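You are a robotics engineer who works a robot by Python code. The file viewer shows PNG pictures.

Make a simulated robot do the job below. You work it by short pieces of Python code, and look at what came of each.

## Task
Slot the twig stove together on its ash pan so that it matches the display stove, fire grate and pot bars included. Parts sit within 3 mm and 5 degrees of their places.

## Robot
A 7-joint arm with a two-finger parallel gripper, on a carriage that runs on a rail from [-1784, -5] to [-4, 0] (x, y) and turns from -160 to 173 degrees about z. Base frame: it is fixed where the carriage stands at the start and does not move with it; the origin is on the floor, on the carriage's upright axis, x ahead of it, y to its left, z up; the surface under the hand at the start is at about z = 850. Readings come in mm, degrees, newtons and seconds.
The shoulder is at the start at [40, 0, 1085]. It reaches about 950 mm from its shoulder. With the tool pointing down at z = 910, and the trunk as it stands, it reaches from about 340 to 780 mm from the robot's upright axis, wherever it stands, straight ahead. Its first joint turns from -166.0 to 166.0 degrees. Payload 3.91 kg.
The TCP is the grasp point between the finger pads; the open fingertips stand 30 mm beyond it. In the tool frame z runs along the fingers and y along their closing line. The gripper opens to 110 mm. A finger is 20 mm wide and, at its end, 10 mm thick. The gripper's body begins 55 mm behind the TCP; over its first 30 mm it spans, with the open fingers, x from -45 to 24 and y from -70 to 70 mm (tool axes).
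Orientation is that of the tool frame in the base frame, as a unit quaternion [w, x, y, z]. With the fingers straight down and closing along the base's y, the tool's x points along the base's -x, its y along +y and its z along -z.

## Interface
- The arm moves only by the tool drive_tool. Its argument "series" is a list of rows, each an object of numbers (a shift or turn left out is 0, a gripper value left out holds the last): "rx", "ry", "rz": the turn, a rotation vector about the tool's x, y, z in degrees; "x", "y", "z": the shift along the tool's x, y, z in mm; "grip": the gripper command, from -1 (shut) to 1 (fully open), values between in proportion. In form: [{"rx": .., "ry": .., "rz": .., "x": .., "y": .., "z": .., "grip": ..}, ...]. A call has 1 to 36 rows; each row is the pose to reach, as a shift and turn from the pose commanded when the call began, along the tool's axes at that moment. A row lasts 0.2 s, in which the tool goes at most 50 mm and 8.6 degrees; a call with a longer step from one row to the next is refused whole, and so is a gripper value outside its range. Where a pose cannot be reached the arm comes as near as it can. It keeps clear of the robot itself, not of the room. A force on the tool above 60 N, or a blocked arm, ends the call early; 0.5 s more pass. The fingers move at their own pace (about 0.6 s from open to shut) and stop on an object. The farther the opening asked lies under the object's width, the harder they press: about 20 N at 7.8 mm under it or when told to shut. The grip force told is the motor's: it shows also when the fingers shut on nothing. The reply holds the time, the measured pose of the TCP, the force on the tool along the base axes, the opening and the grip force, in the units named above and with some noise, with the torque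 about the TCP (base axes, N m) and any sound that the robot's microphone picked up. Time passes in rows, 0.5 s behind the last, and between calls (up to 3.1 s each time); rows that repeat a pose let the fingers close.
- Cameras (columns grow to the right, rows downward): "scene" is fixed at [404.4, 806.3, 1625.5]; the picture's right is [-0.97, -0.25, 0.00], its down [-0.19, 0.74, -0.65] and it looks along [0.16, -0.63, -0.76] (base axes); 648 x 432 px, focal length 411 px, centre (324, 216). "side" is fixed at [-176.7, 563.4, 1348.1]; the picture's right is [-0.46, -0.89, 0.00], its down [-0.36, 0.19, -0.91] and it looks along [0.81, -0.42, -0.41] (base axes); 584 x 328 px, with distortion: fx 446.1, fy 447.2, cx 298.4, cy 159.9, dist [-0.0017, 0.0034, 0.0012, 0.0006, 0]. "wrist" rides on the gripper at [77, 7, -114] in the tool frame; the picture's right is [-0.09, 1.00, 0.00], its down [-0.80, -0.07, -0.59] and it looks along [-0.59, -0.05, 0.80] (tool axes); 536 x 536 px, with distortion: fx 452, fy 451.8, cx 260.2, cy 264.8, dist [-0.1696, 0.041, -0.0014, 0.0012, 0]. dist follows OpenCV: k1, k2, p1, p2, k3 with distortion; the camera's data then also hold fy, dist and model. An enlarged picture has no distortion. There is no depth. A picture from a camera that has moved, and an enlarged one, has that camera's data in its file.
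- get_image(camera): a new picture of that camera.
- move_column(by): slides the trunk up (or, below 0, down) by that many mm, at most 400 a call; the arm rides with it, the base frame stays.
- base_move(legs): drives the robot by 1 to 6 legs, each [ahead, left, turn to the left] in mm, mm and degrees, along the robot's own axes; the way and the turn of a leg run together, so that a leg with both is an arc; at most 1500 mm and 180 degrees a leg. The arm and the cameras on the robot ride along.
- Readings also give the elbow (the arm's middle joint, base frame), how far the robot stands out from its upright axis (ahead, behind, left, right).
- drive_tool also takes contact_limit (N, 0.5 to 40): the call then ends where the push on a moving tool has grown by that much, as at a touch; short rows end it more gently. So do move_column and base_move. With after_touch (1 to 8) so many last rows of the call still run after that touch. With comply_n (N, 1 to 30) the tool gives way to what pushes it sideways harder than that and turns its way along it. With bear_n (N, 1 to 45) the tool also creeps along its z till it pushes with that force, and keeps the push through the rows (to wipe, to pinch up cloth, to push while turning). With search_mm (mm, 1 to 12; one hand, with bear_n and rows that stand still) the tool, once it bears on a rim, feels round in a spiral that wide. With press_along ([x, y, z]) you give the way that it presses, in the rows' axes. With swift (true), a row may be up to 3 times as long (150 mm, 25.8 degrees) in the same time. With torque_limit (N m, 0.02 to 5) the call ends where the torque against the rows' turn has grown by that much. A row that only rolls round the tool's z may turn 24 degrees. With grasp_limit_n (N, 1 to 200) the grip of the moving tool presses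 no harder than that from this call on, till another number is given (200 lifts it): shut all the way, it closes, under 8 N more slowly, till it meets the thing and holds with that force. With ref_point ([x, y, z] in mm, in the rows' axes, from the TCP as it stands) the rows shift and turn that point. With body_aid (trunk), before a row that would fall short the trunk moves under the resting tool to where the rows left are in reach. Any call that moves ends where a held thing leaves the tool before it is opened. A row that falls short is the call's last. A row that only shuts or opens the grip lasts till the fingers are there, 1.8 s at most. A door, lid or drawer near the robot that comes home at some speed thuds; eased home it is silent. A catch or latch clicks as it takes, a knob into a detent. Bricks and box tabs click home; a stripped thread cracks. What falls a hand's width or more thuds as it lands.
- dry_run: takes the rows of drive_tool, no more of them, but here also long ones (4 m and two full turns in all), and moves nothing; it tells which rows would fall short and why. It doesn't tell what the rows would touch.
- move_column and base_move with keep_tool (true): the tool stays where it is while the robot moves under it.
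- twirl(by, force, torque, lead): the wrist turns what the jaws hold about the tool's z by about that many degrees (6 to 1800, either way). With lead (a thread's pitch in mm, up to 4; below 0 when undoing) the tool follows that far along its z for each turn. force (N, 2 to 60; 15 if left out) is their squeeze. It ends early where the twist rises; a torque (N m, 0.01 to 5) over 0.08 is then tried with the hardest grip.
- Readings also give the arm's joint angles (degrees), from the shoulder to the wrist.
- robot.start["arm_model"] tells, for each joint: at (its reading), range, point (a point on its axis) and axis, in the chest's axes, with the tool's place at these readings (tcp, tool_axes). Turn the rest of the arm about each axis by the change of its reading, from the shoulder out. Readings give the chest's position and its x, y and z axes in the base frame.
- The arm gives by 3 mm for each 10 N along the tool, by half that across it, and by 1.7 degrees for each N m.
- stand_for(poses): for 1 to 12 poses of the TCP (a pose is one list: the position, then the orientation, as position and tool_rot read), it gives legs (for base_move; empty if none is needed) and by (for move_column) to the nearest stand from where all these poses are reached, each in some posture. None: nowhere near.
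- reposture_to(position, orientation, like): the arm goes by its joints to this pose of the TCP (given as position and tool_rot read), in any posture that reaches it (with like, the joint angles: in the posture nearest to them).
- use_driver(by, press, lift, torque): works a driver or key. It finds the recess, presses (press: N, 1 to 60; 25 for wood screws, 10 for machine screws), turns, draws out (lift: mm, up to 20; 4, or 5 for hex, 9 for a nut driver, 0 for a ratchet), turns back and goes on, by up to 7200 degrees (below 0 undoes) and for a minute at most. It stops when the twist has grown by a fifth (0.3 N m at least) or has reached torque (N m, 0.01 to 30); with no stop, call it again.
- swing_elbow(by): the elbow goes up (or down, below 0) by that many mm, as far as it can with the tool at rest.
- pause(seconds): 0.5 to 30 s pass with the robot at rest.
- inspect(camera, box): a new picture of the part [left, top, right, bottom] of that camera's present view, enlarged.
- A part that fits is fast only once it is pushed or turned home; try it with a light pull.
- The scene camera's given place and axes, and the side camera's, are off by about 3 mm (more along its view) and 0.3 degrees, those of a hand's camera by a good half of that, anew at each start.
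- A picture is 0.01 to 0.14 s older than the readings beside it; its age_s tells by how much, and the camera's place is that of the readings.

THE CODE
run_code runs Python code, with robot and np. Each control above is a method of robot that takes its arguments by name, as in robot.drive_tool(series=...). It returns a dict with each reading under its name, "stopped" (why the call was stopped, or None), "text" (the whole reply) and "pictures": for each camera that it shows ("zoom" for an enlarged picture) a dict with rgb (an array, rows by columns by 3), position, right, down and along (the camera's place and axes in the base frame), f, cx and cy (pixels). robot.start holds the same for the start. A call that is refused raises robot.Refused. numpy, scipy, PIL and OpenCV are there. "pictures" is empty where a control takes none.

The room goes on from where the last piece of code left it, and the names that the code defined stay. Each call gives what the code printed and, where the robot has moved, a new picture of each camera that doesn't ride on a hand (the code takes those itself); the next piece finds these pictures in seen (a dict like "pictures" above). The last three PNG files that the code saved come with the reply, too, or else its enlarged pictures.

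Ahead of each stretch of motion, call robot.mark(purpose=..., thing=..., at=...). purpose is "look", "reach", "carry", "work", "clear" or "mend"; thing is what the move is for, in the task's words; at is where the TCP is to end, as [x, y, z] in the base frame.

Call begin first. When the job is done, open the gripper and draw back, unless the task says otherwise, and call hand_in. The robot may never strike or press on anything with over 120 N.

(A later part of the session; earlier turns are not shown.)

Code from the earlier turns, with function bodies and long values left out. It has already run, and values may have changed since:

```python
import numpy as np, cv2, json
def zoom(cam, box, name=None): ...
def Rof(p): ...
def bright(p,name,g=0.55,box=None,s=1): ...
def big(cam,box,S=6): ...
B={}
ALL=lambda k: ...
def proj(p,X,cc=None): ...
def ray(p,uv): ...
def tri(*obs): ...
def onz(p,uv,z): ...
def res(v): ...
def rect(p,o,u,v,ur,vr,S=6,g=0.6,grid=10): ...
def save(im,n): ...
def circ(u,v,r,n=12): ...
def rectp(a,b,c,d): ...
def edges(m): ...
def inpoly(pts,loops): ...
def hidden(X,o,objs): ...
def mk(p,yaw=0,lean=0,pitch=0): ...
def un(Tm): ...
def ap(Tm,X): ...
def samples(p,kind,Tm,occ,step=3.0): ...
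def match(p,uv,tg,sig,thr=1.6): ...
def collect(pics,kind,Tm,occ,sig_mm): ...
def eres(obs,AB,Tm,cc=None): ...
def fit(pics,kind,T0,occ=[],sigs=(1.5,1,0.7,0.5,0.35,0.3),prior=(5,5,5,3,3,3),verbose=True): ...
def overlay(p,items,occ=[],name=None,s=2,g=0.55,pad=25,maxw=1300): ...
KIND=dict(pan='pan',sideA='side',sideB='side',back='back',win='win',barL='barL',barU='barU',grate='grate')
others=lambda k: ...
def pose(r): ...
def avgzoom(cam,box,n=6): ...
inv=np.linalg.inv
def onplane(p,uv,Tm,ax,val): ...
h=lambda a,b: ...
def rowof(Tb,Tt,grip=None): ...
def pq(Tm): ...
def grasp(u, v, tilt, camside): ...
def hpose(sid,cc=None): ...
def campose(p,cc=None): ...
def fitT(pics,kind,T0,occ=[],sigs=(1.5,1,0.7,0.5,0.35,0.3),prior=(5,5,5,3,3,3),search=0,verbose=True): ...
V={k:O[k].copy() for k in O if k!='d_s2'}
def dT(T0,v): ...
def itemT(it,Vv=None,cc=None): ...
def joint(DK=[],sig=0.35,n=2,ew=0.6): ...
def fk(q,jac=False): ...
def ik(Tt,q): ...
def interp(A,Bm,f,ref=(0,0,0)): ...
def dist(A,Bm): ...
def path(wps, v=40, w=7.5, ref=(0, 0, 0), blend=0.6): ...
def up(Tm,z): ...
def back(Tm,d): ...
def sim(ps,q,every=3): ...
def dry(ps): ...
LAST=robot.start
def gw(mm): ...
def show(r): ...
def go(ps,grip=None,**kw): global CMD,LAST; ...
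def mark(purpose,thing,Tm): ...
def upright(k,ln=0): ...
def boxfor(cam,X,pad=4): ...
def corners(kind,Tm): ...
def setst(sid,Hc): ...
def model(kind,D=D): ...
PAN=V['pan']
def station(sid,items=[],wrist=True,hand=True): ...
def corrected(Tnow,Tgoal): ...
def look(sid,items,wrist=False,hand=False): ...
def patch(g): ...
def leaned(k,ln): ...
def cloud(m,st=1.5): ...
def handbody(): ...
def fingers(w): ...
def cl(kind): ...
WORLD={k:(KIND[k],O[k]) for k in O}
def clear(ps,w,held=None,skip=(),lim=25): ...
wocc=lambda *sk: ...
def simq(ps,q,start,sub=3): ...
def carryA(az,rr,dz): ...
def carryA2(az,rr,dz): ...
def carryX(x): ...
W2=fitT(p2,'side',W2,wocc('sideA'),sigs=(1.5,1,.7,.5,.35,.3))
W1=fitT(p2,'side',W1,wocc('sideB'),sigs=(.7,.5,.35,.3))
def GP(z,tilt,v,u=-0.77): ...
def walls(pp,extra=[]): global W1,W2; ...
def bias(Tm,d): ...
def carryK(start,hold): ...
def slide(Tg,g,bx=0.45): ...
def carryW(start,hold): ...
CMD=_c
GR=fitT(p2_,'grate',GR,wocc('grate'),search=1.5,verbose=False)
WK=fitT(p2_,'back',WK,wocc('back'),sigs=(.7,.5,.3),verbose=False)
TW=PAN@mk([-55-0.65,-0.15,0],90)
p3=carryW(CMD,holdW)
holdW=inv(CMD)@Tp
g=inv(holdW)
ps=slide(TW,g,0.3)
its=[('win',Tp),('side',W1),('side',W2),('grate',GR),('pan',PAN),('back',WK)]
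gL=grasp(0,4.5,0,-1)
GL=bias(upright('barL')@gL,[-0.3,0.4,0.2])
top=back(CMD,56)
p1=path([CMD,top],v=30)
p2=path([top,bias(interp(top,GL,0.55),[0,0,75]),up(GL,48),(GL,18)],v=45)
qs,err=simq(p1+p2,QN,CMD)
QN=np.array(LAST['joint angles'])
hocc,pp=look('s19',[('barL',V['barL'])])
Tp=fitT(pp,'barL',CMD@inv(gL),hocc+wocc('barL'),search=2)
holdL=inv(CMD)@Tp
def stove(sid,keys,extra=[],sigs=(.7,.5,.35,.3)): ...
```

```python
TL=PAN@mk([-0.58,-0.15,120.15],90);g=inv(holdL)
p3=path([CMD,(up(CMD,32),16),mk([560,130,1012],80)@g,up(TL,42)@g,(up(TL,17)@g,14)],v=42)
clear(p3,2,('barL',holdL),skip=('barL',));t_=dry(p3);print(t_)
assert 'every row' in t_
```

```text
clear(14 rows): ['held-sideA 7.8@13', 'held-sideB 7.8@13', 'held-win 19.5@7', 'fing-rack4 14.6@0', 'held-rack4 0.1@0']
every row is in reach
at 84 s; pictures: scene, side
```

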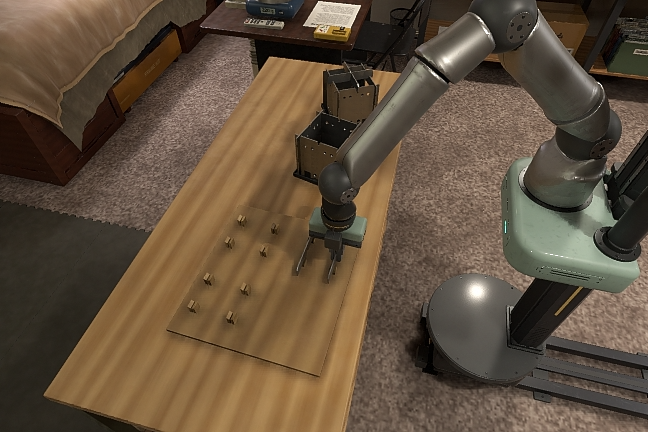

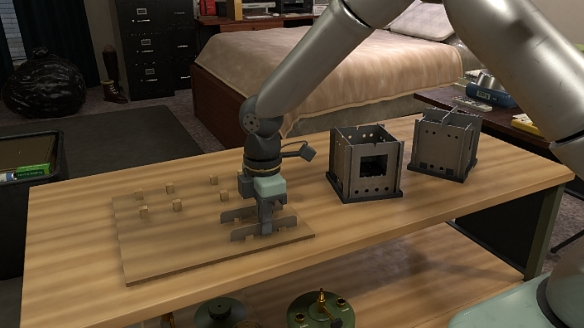

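```python
mark('carry','lower pot bar',TL@g)
r=go(p3)
hocc,pp=look('s20',[('barL',CMD@holdL),('side',W1),('side',W2)],wrist=True)
Tp=fitT(pp,'barL',CMD@holdL,hocc+wocc('barL'),search=3);print('rel',un(inv(TL)@Tp))
its=[('barL',Tp)]+[WORLD[k] for k in('sideA','sideB','back','win','grate')]
overlay(pp[0],its,hocc,name='a.png');overlay(pp[1],its,hocc,name='b.png');bright(B['wr_s20'],'c.png',g=.45)
```

```text
t 87.4 stop None pos [593.1, -6.1, 1022.6] err [-0.92 -1.21 -2.  ] [-0.06  0.08  0.33] F [-0.8, 1.0, 0.1] M [0.0, 0.04, -0.01] w 1.4 20.2 q [6.4, 31.6, 8.2, 91.1, -5.4, 57.7, -72.4] chest [0.1, 0.8, 1085.2] {"joints allow a turn about the tool's z of": [290.0, -140.0]}
barL [593.77  -4.99 989.9   75.85   0.1    0.35] moved [-0.88  0.5   0.01 -0.31  0.19  0.13] n [(93, 93), (121, 121)] mad [0.06, 0.11]
rel [ 0.26  0.98 17.01  0.13  0.11  0.35]
at 87 s; pictures: scene, side, a.png, b.png, c.png
```

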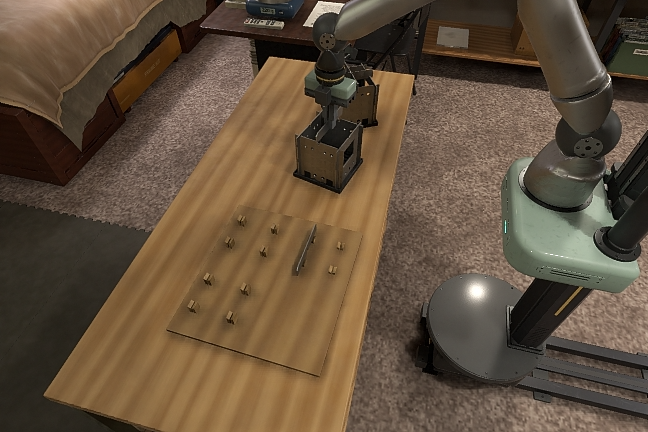

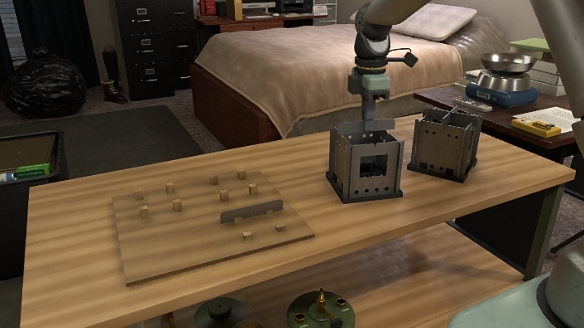

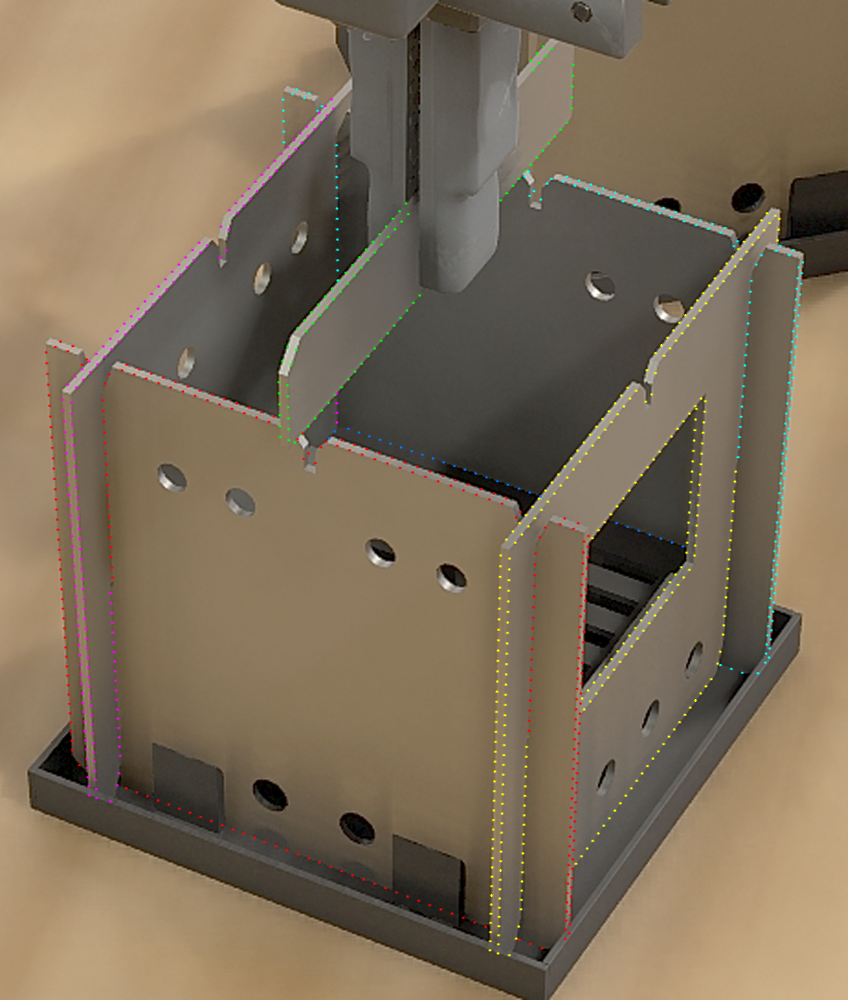

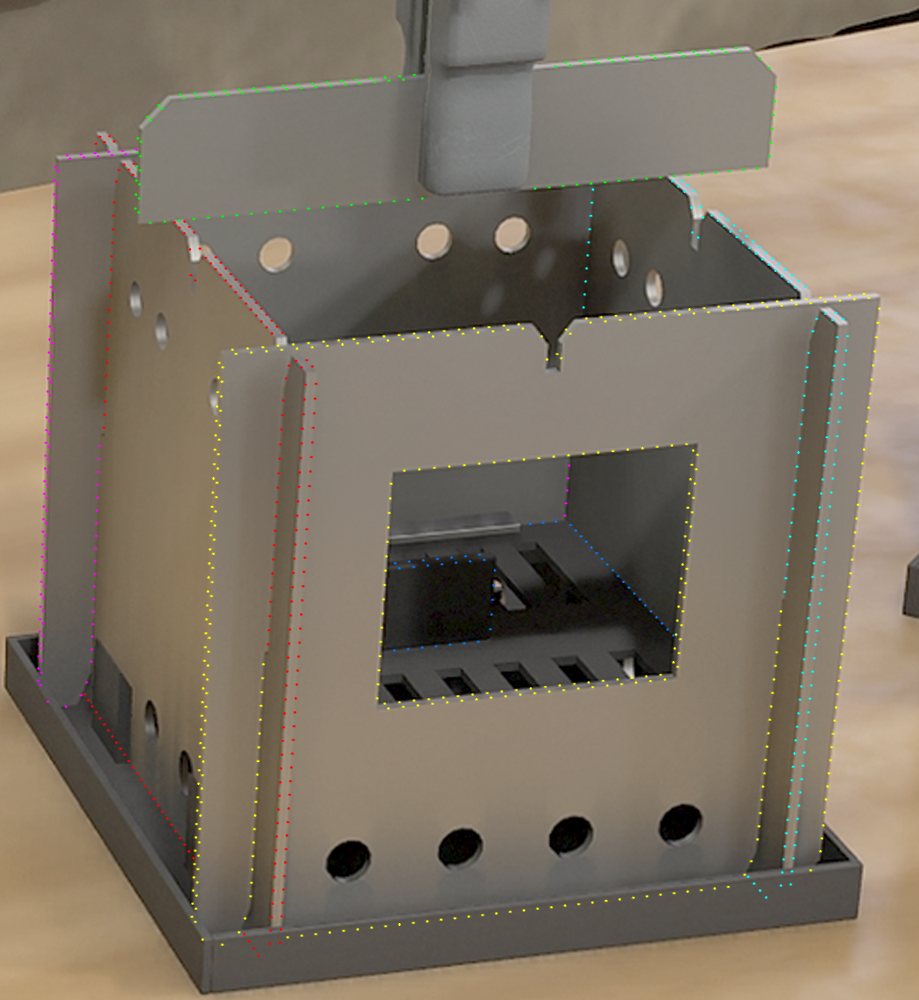

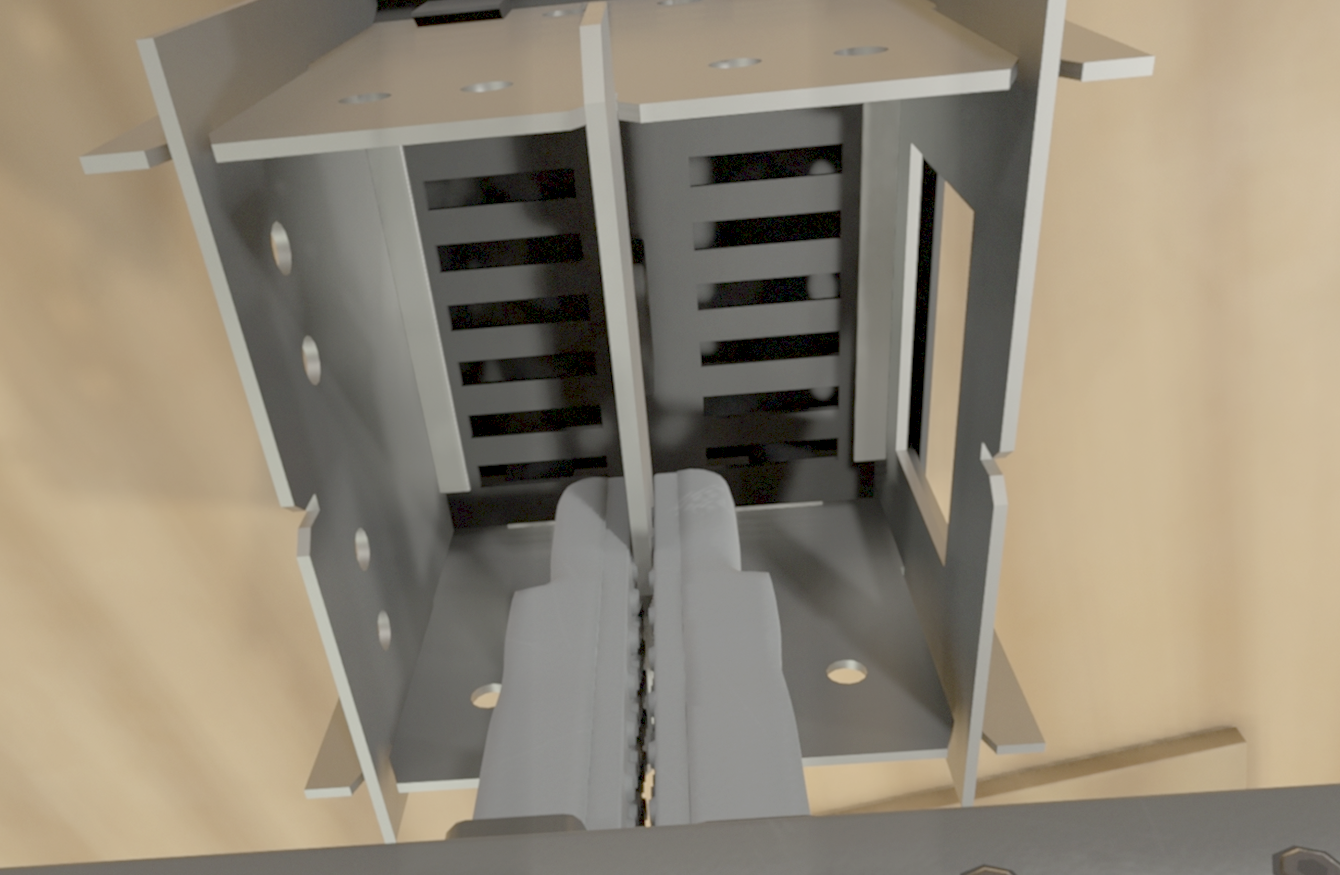

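```python
holdL=inv(CMD)@Tp;g=inv(holdL)
ps=path([CMD,(up(TL,11)@g,4),(up(TL,3)@g,4),(up(TL,-0.7)@g,2)],blend=0.3)
mark('carry','lower pot bar',ps[-1])
r=go(ps,contact_limit=5)
hocc,pp=look('s21',[('barL',CMD@holdL),('side',W1),('side',W2)])
Tp=fitT(pp,'barL',CMD@holdL,hocc+wocc('barL'),search=2);print('rel',un(inv(TL)@Tp));WORLD['barL']=('barL',Tp)
its=[WORLD[k] for k in('barL','sideA','sideB','back','win','grate')]
overlay(pp[0],its,hocc,name='a.png');overlay(pp[1],its,hocc,name='b.png')
QN=np.array(LAST['joint angles'])
gU=grasp(17,13,0,-1);GU=bias(upright('barU')@gU,[0,0.3,0.2])
top=up(CMD,40);p1=path([CMD,top],v=28)
p2=path([top,bias(interp(top,GU,0.55),[0,0,70]),up(GU,42),(GU,16)],v=45)
clear(p1+p2,20);clear([GU]*1,2,skip=[k for k in WORLD if k!='rack5']);qs,err=simq(p1+p2,QN,CMD);print(qs[::3].round(),err);print(dry(p1+p2))
```

```text
t 89.1 stop None pos [595.1, -6.5, 1007.1] err [ 0.31 -0.92  0.22] [ 0.07 -0.11  0.22] F [-0.4, -0.4, 0.5] M [-0.01, 0.01, 0.02] w 1.4 20.2 q [6.8, 32.8, 8.4, 92.1, -5.1, 55.2, -72.6] chest [0.1, 0.8, 1085.2] {"joints allow a turn about the tool's z of": [290.0, -140.0]}
barL [595.2   -5.16 973.11  75.79  -0.03  -0.26] moved [ 0.55  0.34  0.92  0.25 -0.09  0.07] n [(81, 81), (111, 113)] mad [0.06, 0.09]
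rel [ 0.46 -0.45  0.22  0.07 -0.02 -0.27]
clear(15 rows): ['fing-barL 8.6@0', 'fing-barU 8.9@13', 'fing-rack5 2.5@14']
clear(1 rows): ['fing-rack5 2.0@0']
[[  7.  33.   8.  92.  -5.  55. -73.]
 [  7.  30.   9.  90.  -5.  60. -73.]
 [ -2.  31.  11.  90.  -6.  60. -65.]
 [-13.  37.  12.  86.  -9.  58. -57.]
 [-21.  47.  12.  80. -11.  55. -51.]
 [-22.  50.  12.  80. -12.  51. -51.]] 0.02819659753858162
every row is in reach
at 89 s; pictures: scene, side, a.png, b.png
```

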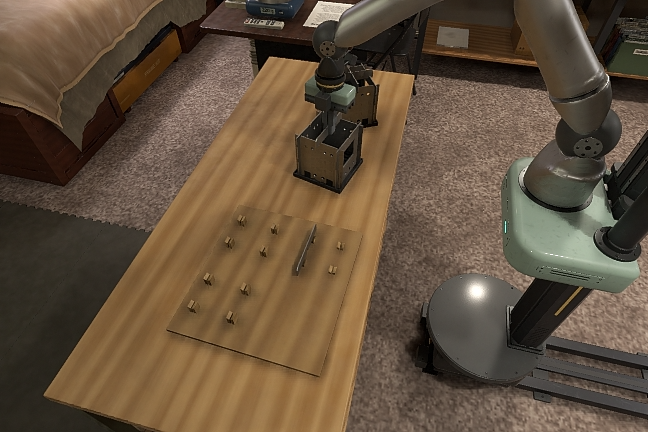

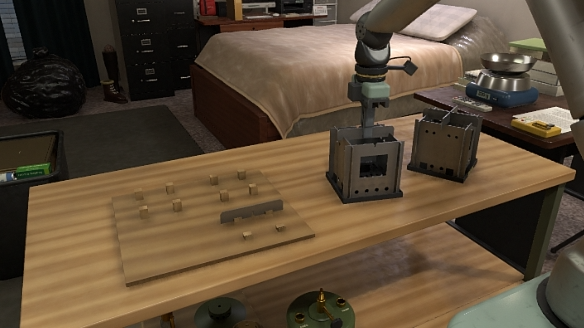

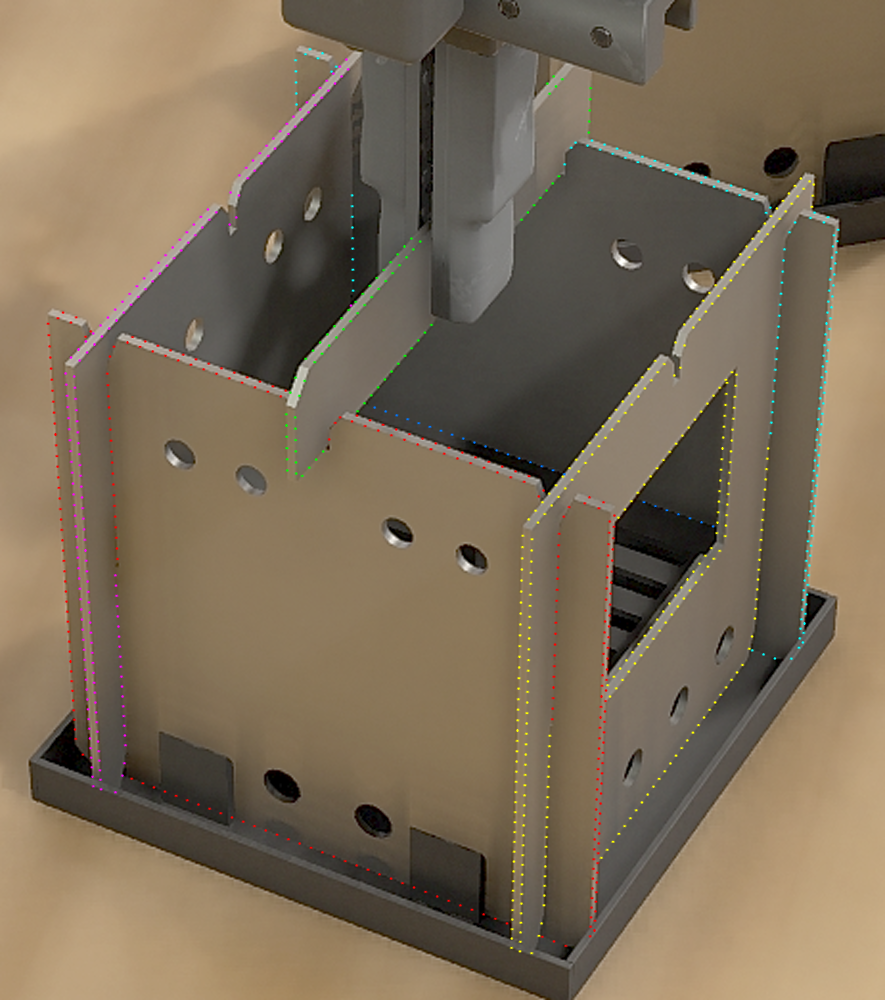

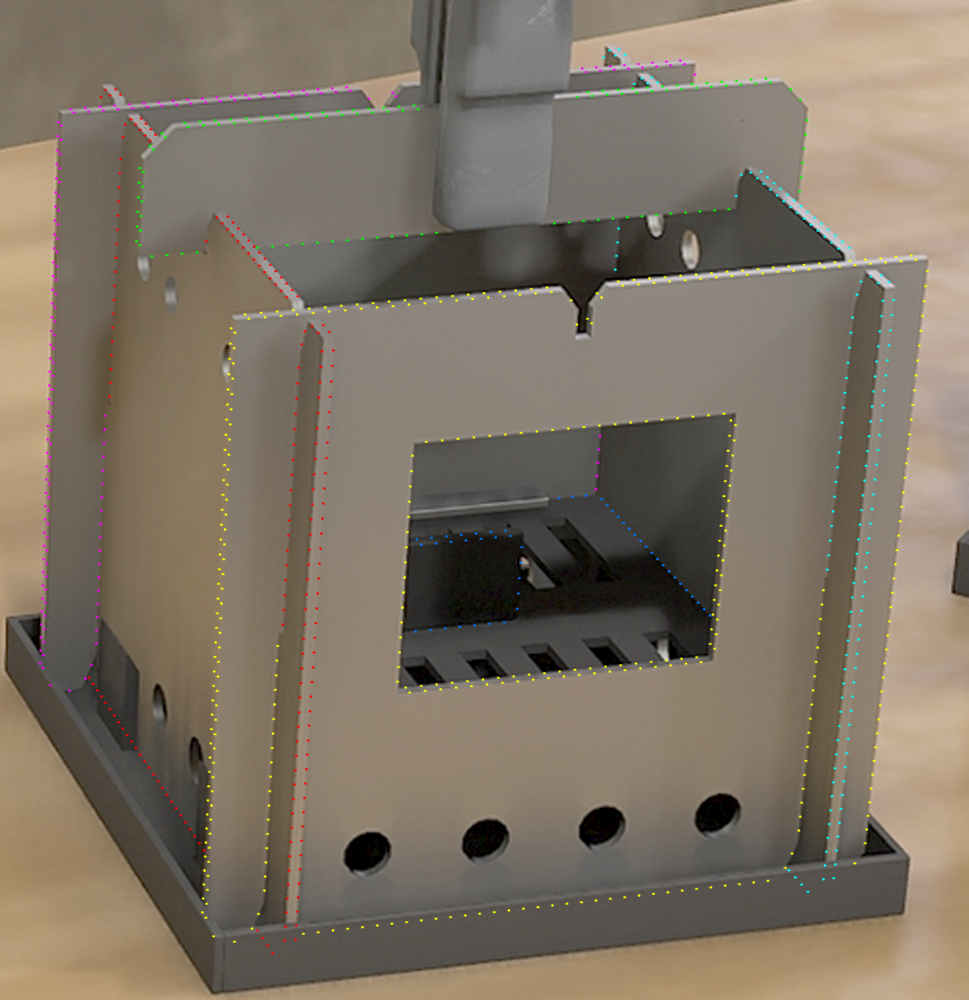

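```python
gU=grasp(16,13.6,0,-1);GU=bias(upright('barU')@gU,[0,0.3,0.3])
p2=path([top,bias(interp(top,GU,0.55),[0,0,70]),up(GU,42),(GU,14)],v=45)
mark('clear','lower pot bar',top)
r=go([CMD]+p1,grip=gw(22))
mark('reach','upper pot bar',GU)
r=go(p2+[GU],grip=[gw(22)]*(len(p2)-4)+[gw(18)]*4+[-1])
QN=np.array(LAST['joint angles'])
hocc,pp=look('s22',[('barU',V['barU'])])
Tp=fitT(pp,'barU',CMD@inv(gU),hocc+wocc('barU'),search=2);holdU=inv(CMD)@Tp
overlay(pp[1],[('barU',Tp)],hocc,name='a.png',pad=60)
stove('s22b',['sideA','sideB','back','win','barL'])
TU=PAN@mk([-0.3,-0.1,120.2]);g=inv(holdU)
p3=path([CMD,(up(CMD,32),16),mk([590,150,1014],35)@g,up(TU,58)@g,(up(TU,33)@g,14)],v=42,w=8,ref=holdU[:3,3])
clear(p3,2,('barU',holdU),skip=('barU',));print(dry(p3))
```

```text
t 90.5 stop None pos [594.4, -6.5, 1046.4] err [-0.39 -0.92 -0.48] [ 0.07 -0.11 -0.26] F [0.1, -0.1, 0.5] M [0.04, 0.02, -0.01] w 21.6 0.1 q [7.0, 30.1, 8.7, 89.8, -4.6, 60.2, -72.5] chest [0.3, 0.7, 1084.5] {"joints allow a turn about the tool's z of": [290.0, -140.0]}
t 93.6 stop None pos [575.3, 299.3, 901.3] err [ 0.08 -0.04 -1.45] [-0.08  0.08 -0.01] F [-0.7, -1.1, 1.1] M [0.01, 0.0, -0.01] w 1.2 19.6 q [-22.3, 49.5, 11.0, 80.4, -10.7, 51.2, -51.4] chest [0.4, 0.7, 1084.8] {"joints allow a turn about the tool's z of": [260.0, -150.0]}
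barU [575.01 282.96 858.85  87.59  -0.46  -0.01] moved [ 0.47 -0.39 -0.3  -0.01 -0.46  0.01] n [(46, 46), (118, 125)] mad [0.06, 0.05]
sideA [-0.58 54.96  0.14 -0.07  0.38  0.06]
sideB [ -0.64 -55.13   0.14 179.94   0.1   -0.04]
back [ 54.35  -0.26   0.13 -89.97  -0.02   0.  ]
win [-55.89  -0.05   0.28  89.97   0.03  -0.01]
barL [  0.48   0.25 119.95  89.97  -0.05  -0.  ]
clear(18 rows): ['held-back 23.3@17', 'held-win 23.2@17', 'fing-barL 20.8@17', 'held-barL 8.3@17', 'fing-rack5 4.9@0', 'held-rack5 0.1@0']
every row is in reach
at 94 s; pictures: scene, side, a.png, b.png, c.png
```

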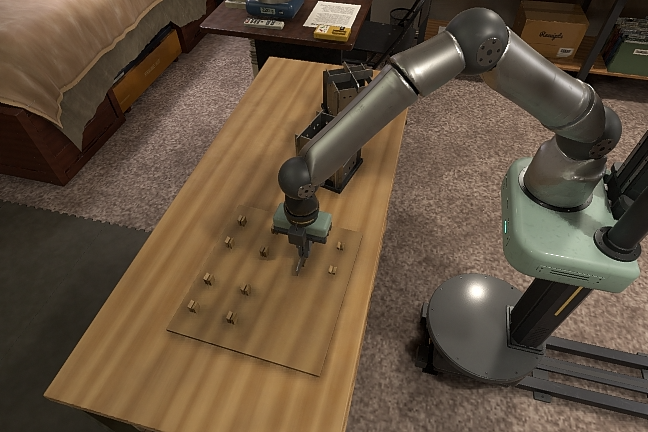

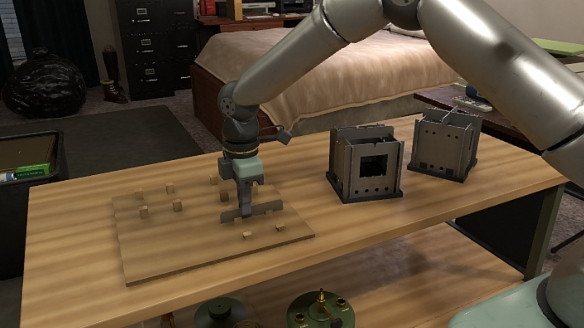

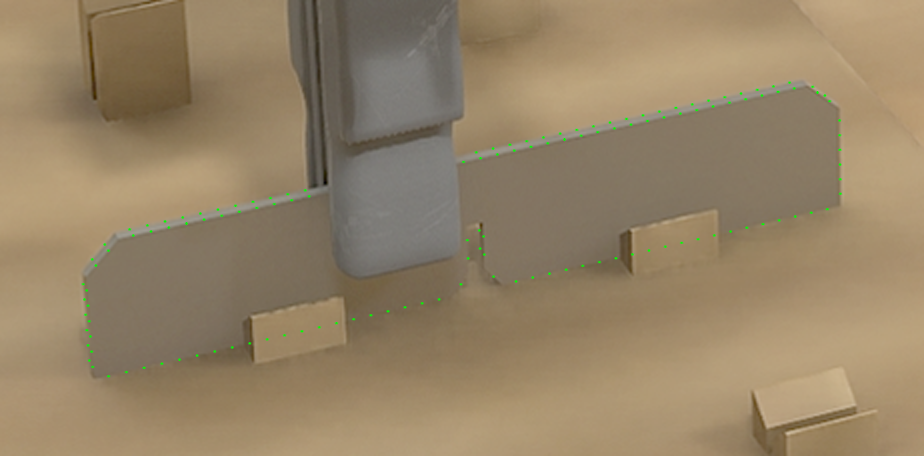

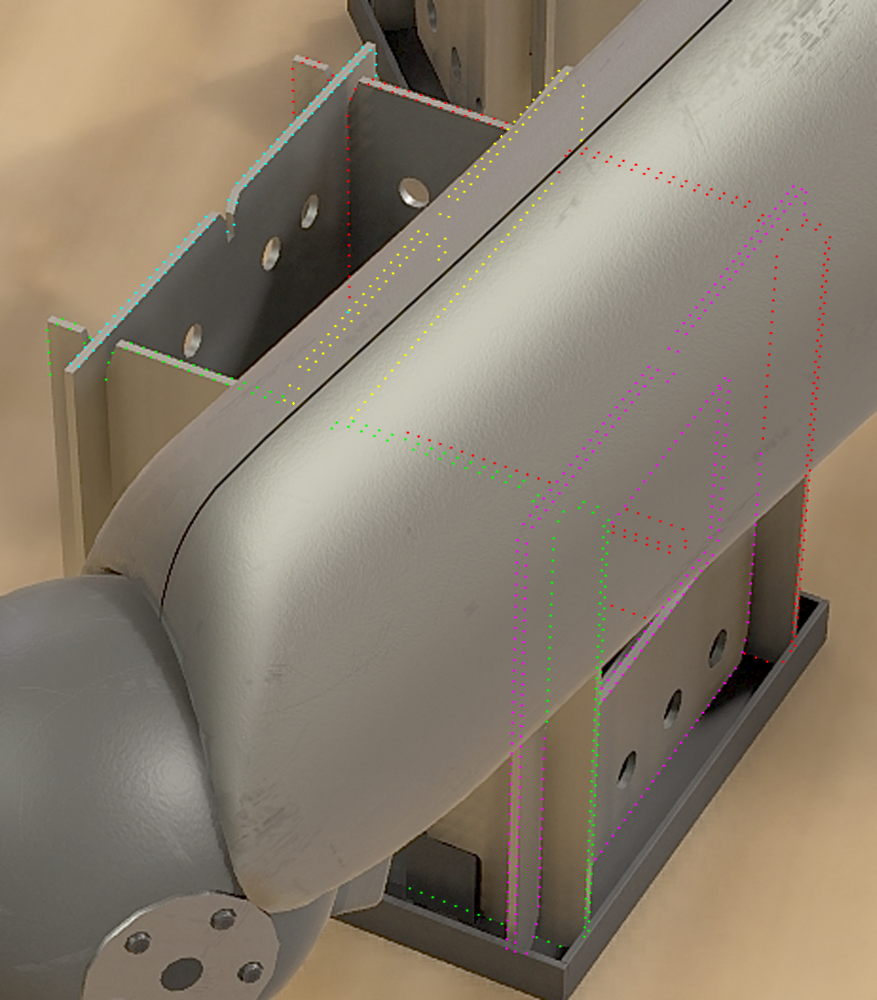

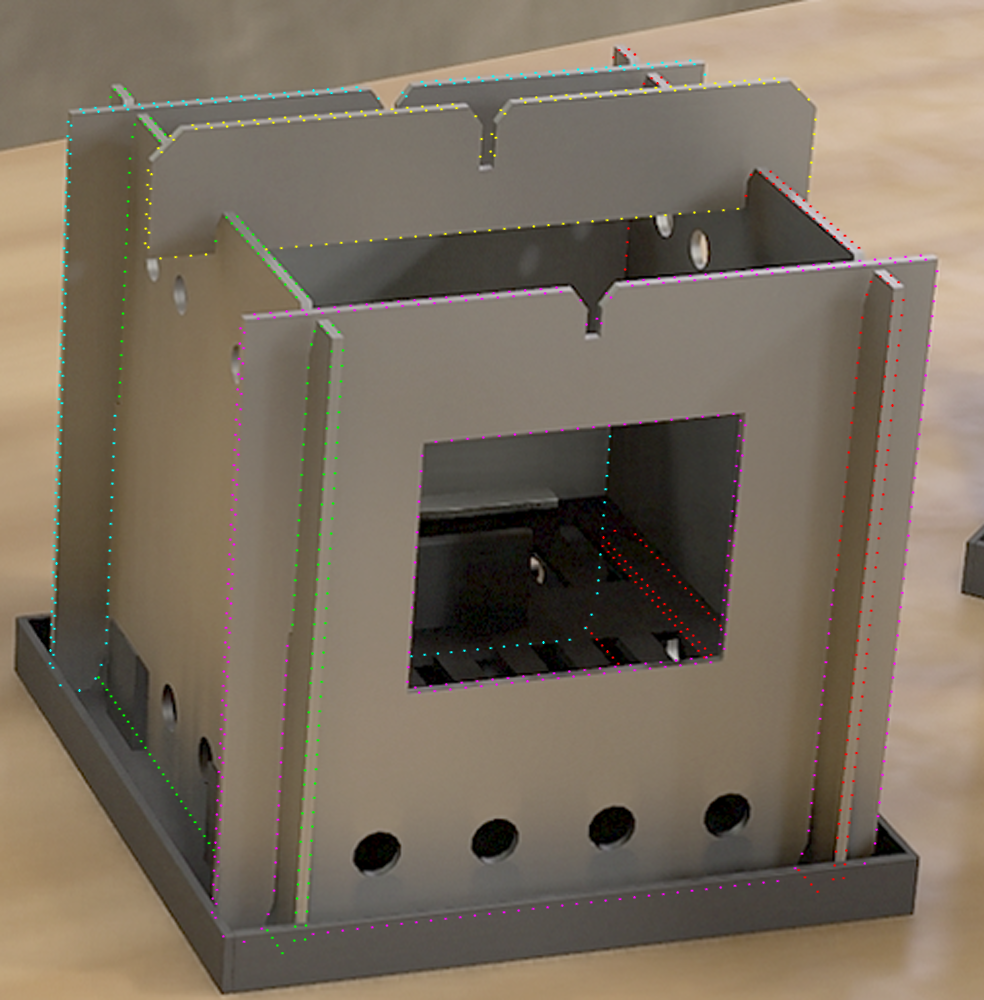

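```python
mark('carry','upper pot bar',TU@g)
r=go(p3)
hocc,pp=look('s23',[('barU',CMD@holdU),('side',W1),('side',W2),WORLD['barL']],wrist=True)
Tp=fitT(pp,'barU',CMD@holdU,hocc+wocc('barU'),search=3);print('rel',un(inv(TU)@Tp))
BL=fitT(pp,'barL',WORLD['barL'][1],hocc+wocc('barL')+[('barU',Tp)],search=1.5);print('barL',un(inv(PAN)@BL));WORLD['barL']=('barL',BL)
its=[('barU',Tp)]+[WORLD[k] for k in('barL','sideA','sideB','back','win','grate')]
overlay(pp[0],its,hocc,name='a.png');overlay(pp[1],its,hocc,name='b.png');bright(B['wr_s23'],'c.png',g=.45)
```

```text
t 97.6 stop None pos [611.3, -9.2, 1049.5] err [ 0.47  0.22 -0.34] [-0.23 -0.04  0.04] F [0.0, -0.4, -1.2] M [0.03, 0.04, 0.01] w 1.2 19.6 q [-6.9, 32.7, -11.8, 85.3, 7.5, 62.6, 7.7] chest [0.4, 0.7, 1084.8] {"joints allow a turn about the tool's z of": [200.0, -220.0]}
barU [ 596.13   -6.85 1005.22  -14.21   -0.32    0.  ] moved [ 1.2  -1.34 -0.72 -0.3   0.08  0.07] n [(135, 135), (116, 116)] mad [0.07, 0.06]
rel [ 1.49 -1.01 32.28  0.07 -0.31  0.01]
barL [595.28  -5.04 972.89  75.72   0.15  -0.01] moved [-0.5   0.33  0.19  0.06  0.2   0.03] n [(107, 107), (126, 126)] mad [0.05, 0.1]
barL [ -0.08   0.45 120.15  90.     0.16  -0.01]
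at 98 s; pictures: scene, side, a.png, b.png, c.png
```

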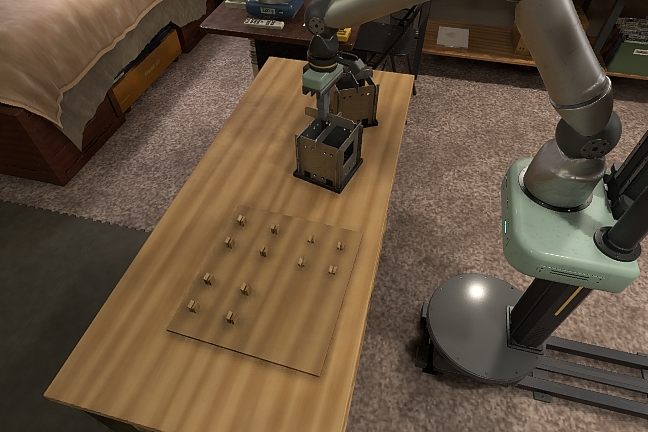

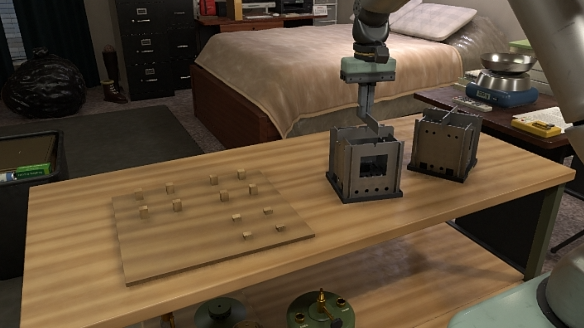

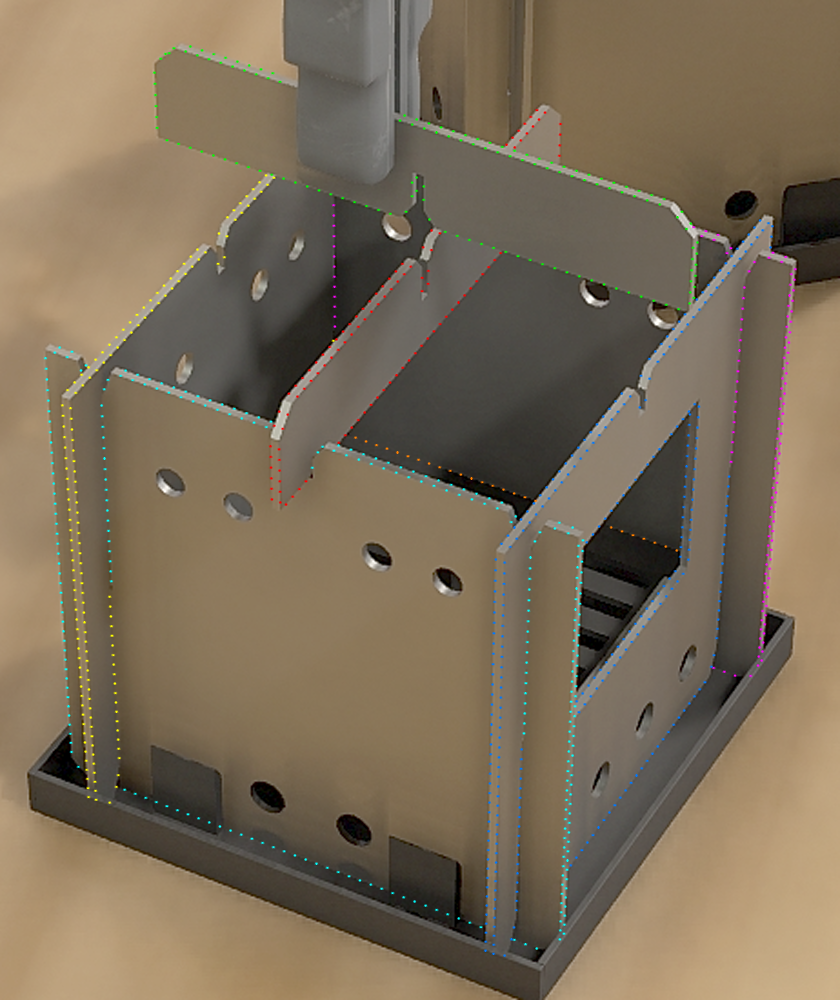

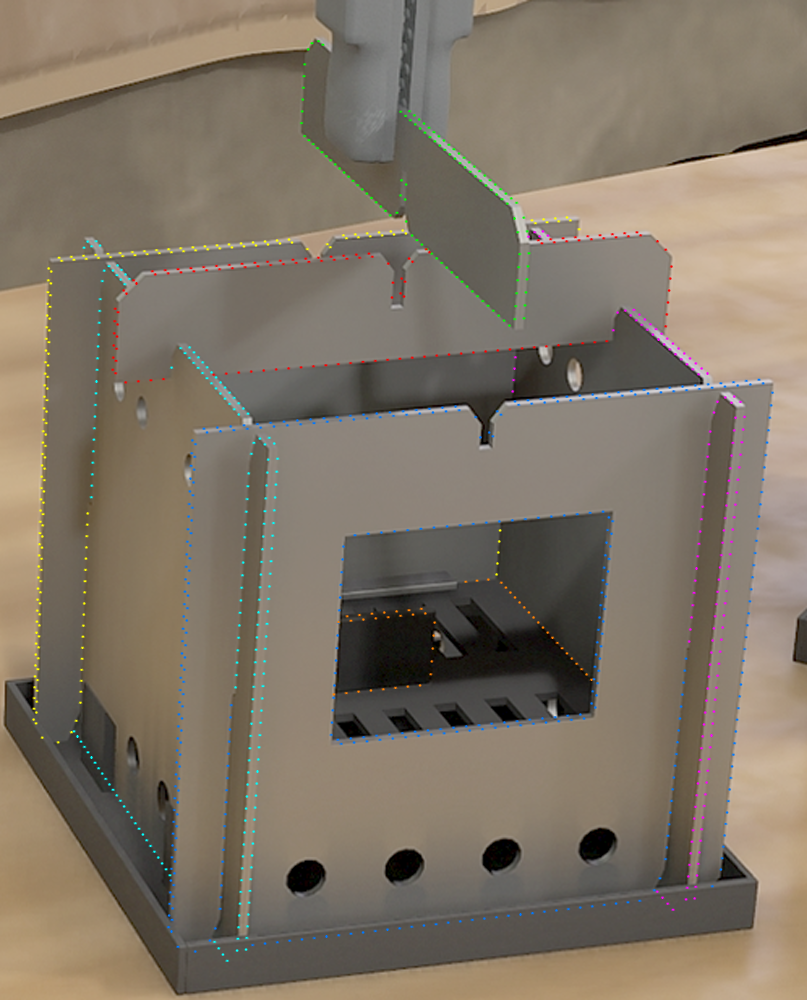

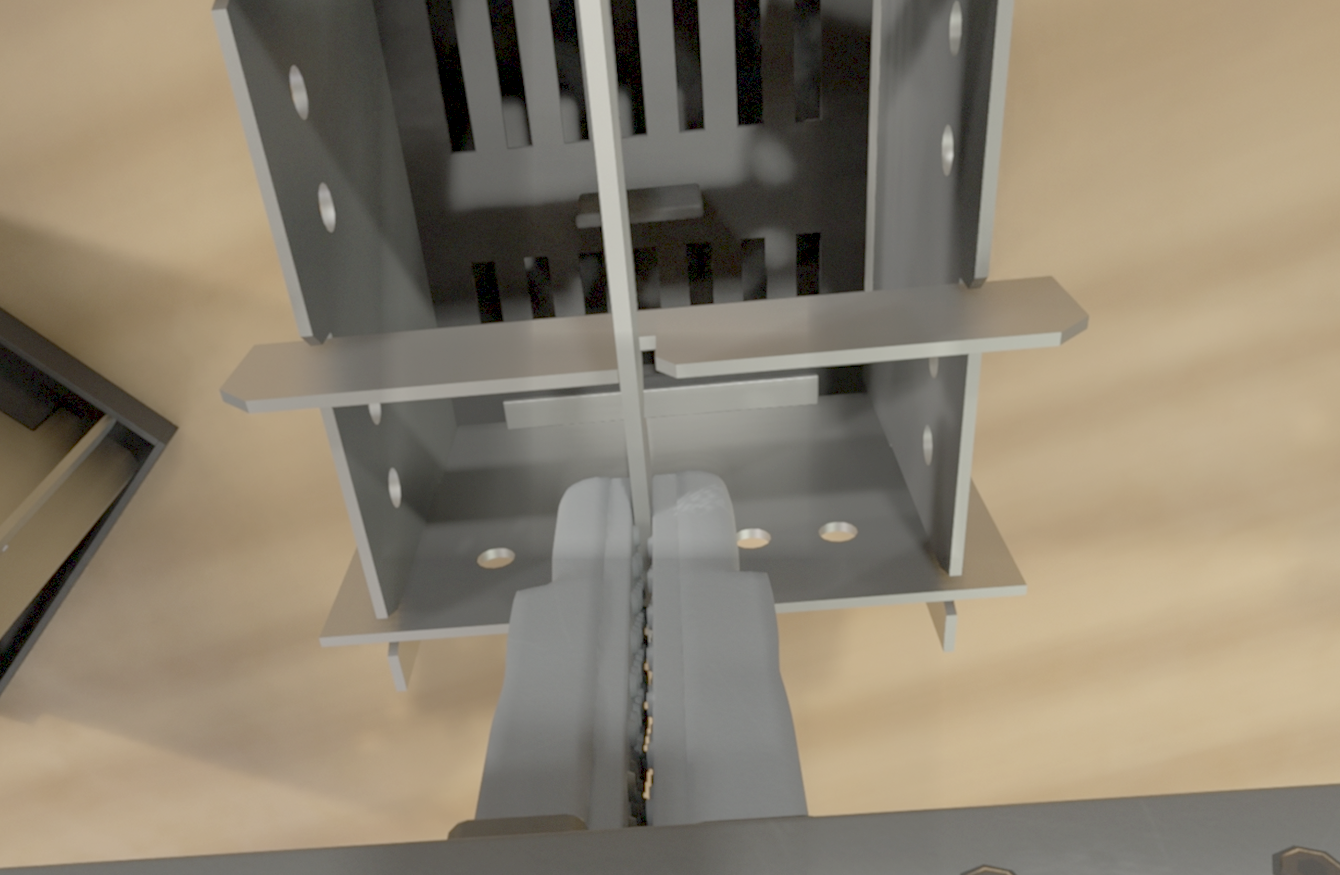

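```python
TU=PAN@mk([0.0,0.0,120.2]);holdU=inv(CMD)@Tp;g=inv(holdU)
ps=path([CMD,(up(TU,27)@g,4),(up(TU,3)@g,4),(up(TU,-1.0)@g,2)],blend=0.3)
mark('carry','upper pot bar',ps[-1])
r=go(ps,contact_limit=5)
hocc,pp=look('s24',[('barU',CMD@holdU),('side',W1),('side',W2),WORLD['barL']])
Tp=fitT(pp,'barU',CMD@holdU,hocc+wocc('barU'),search=2.5);print('rel',un(inv(TU)@Tp));WORLD['barU']=('barU',Tp)
its=[WORLD[k] for k in('barU','barL','sideA','sideB','back','win','grate')]
overlay(pp[0],its,hocc,name='a.png');overlay(pp[1],its,hocc,name='b.png');
```

```text
t 100.0 stop None pos [611.5, -8.4, 1017.5] err [ 1.62 -0.09  0.93] [-0.04  0.21  0.36] F [0.2, -0.6, 0.4] M [-0.04, -0.03, 0.02] w 1.2 19.7 q [-6.6, 34.7, -11.2, 87.5, 8.3, 58.6, 7.1] chest [0.4, 0.7, 1084.8] {"joints allow a turn about the tool's z of": [200.0, -220.0]}
barU [595.23  -4.89 973.01 -14.19   0.04   0.24] moved [-0.01  0.6   1.07  0.1   0.22  0.1 ] n [(118, 120), (76, 82)] mad [0.05, 0.04]
rel [-0.16  0.58  0.07  0.1   0.05  0.24]
at 100 s; pictures: scene, side, a.png, b.png
```

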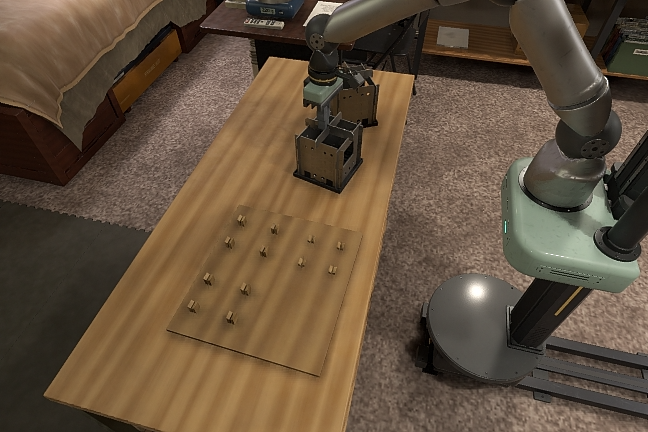

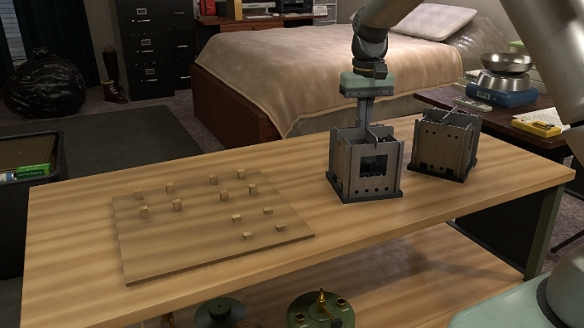

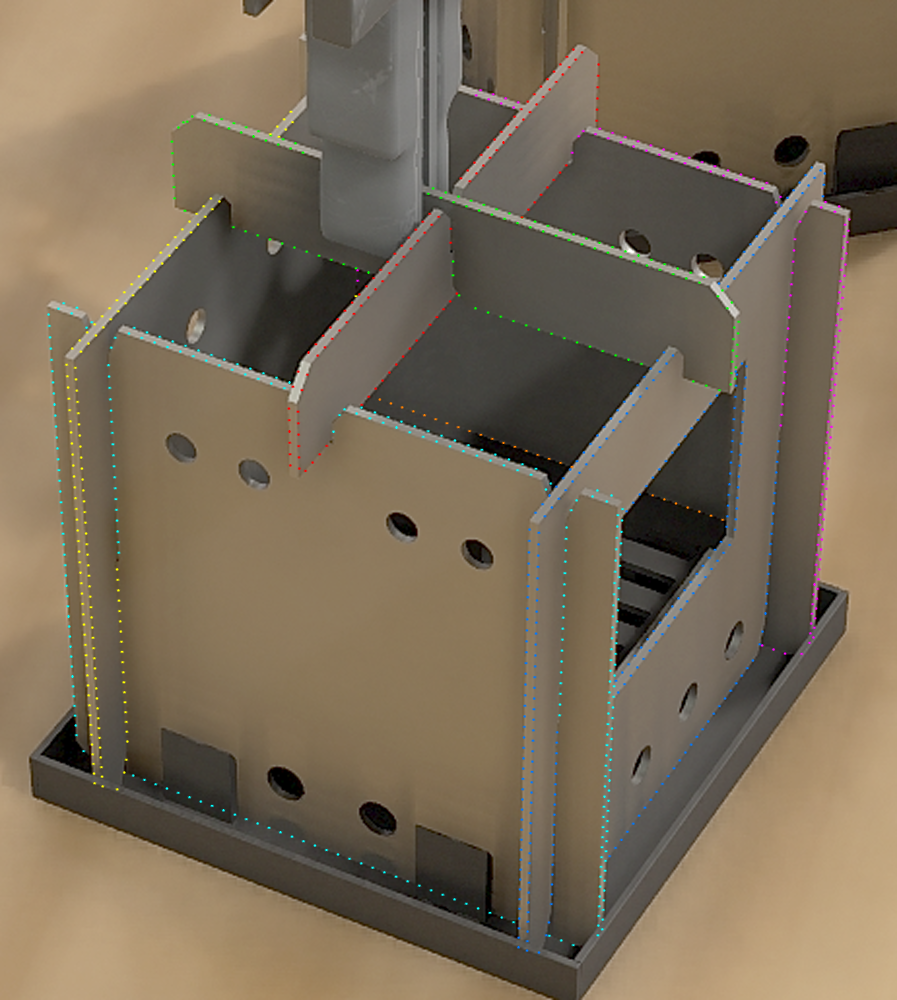

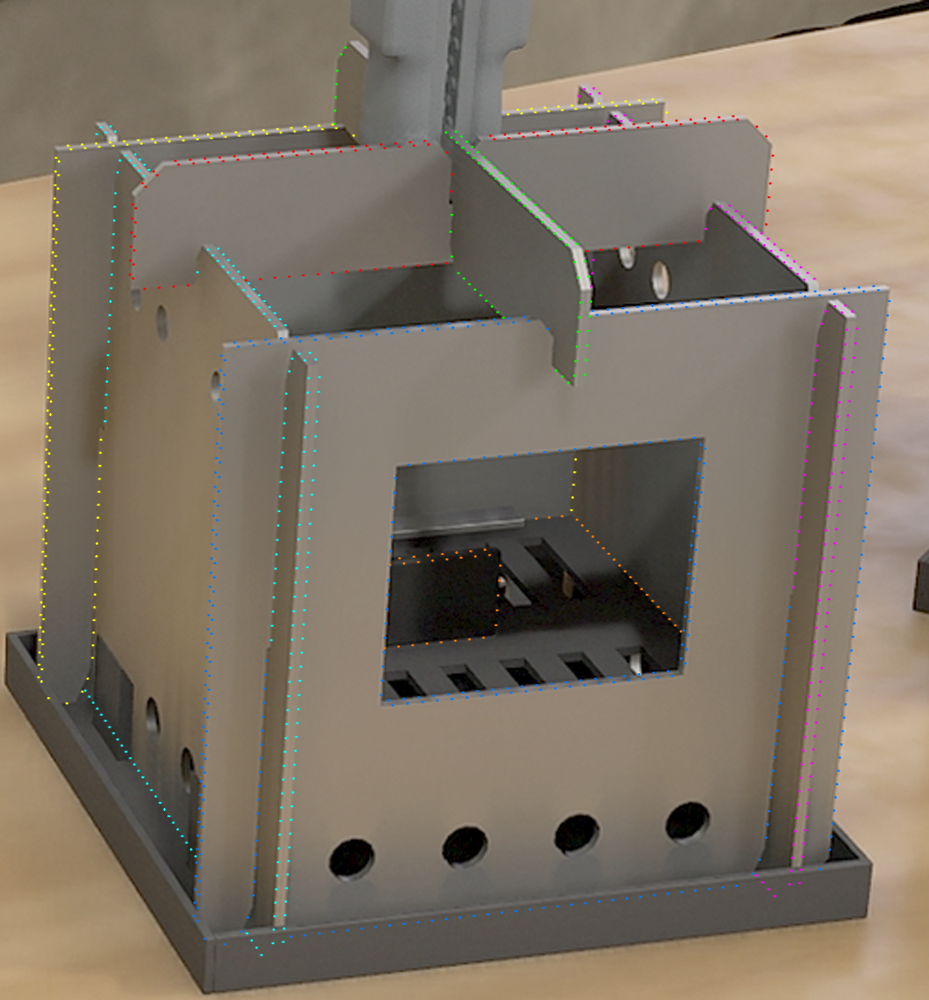

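```python
end=bias(CMD,[-70,0,150]);ps=path([CMD,(up(CMD,45),22),end],v=40)
mark('clear','upper pot bar',end)
r=go([CMD]+ps,grip=[gw(22)]*3+list(np.linspace(gw(50),1,len(ps)-2)))
q=stove('s25',['pan','sideA','sideB','back','win','barL','barU','grate'])
print('display',[(k,(un(fitT([big('scene',[305,50,395,140]),big('side',[398,100,495,190])],KIND[k],V[k],wocc(k),sigs=(.5,.3),verbose=False))-un(V[k])).round(1)) for k in('d_pan',)])
bright(big('wrist',[0,-10,536,340],S=2.5),'a.png',g=.5)
```

```text
t 102.3 stop None pos [541.9, -8.4, 1165.8] err [ 2.02 -0.09 -0.77] [-0.19  0.    0.34] F [-0.5, 0.0, 0.2] M [-0.02, 0.01, 0.02] w 110.1 0.0 q [-8.5, 17.0, -12.3, 90.2, 4.4, 73.1, 9.5] chest [0.5, 0.7, 1084.8] {"joints allow a turn about the tool's z of": [210.0, -190.0]}
pan [ 0.05 -0.02 -0.19  0.02  0.03 -0.04]
sideA [-0.6  54.94  0.15 -0.08  0.17  0.06]
sideB [ -0.63 -55.14   0.14 179.94  -0.01  -0.05]
back [ 54.41   0.17   0.19 -89.99   0.01  -0.04]
win [-55.9    0.07   0.27  89.95   0.02  -0.  ]
barL [ -0.11  -0.67 120.18  90.     0.08   0.01]
barU [ -0.11  -0.18 119.59   0.08  -0.08   0.07]
grate [-0.48 -0.97 32.66 90.08  0.01 -0.33]
display [('d_pan', array([-0.1,  0. ,  0.1,  0. ,  0.1,  0. ]))]
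at 102 s; pictures: scene, side, b.png, c.png, a.png
```

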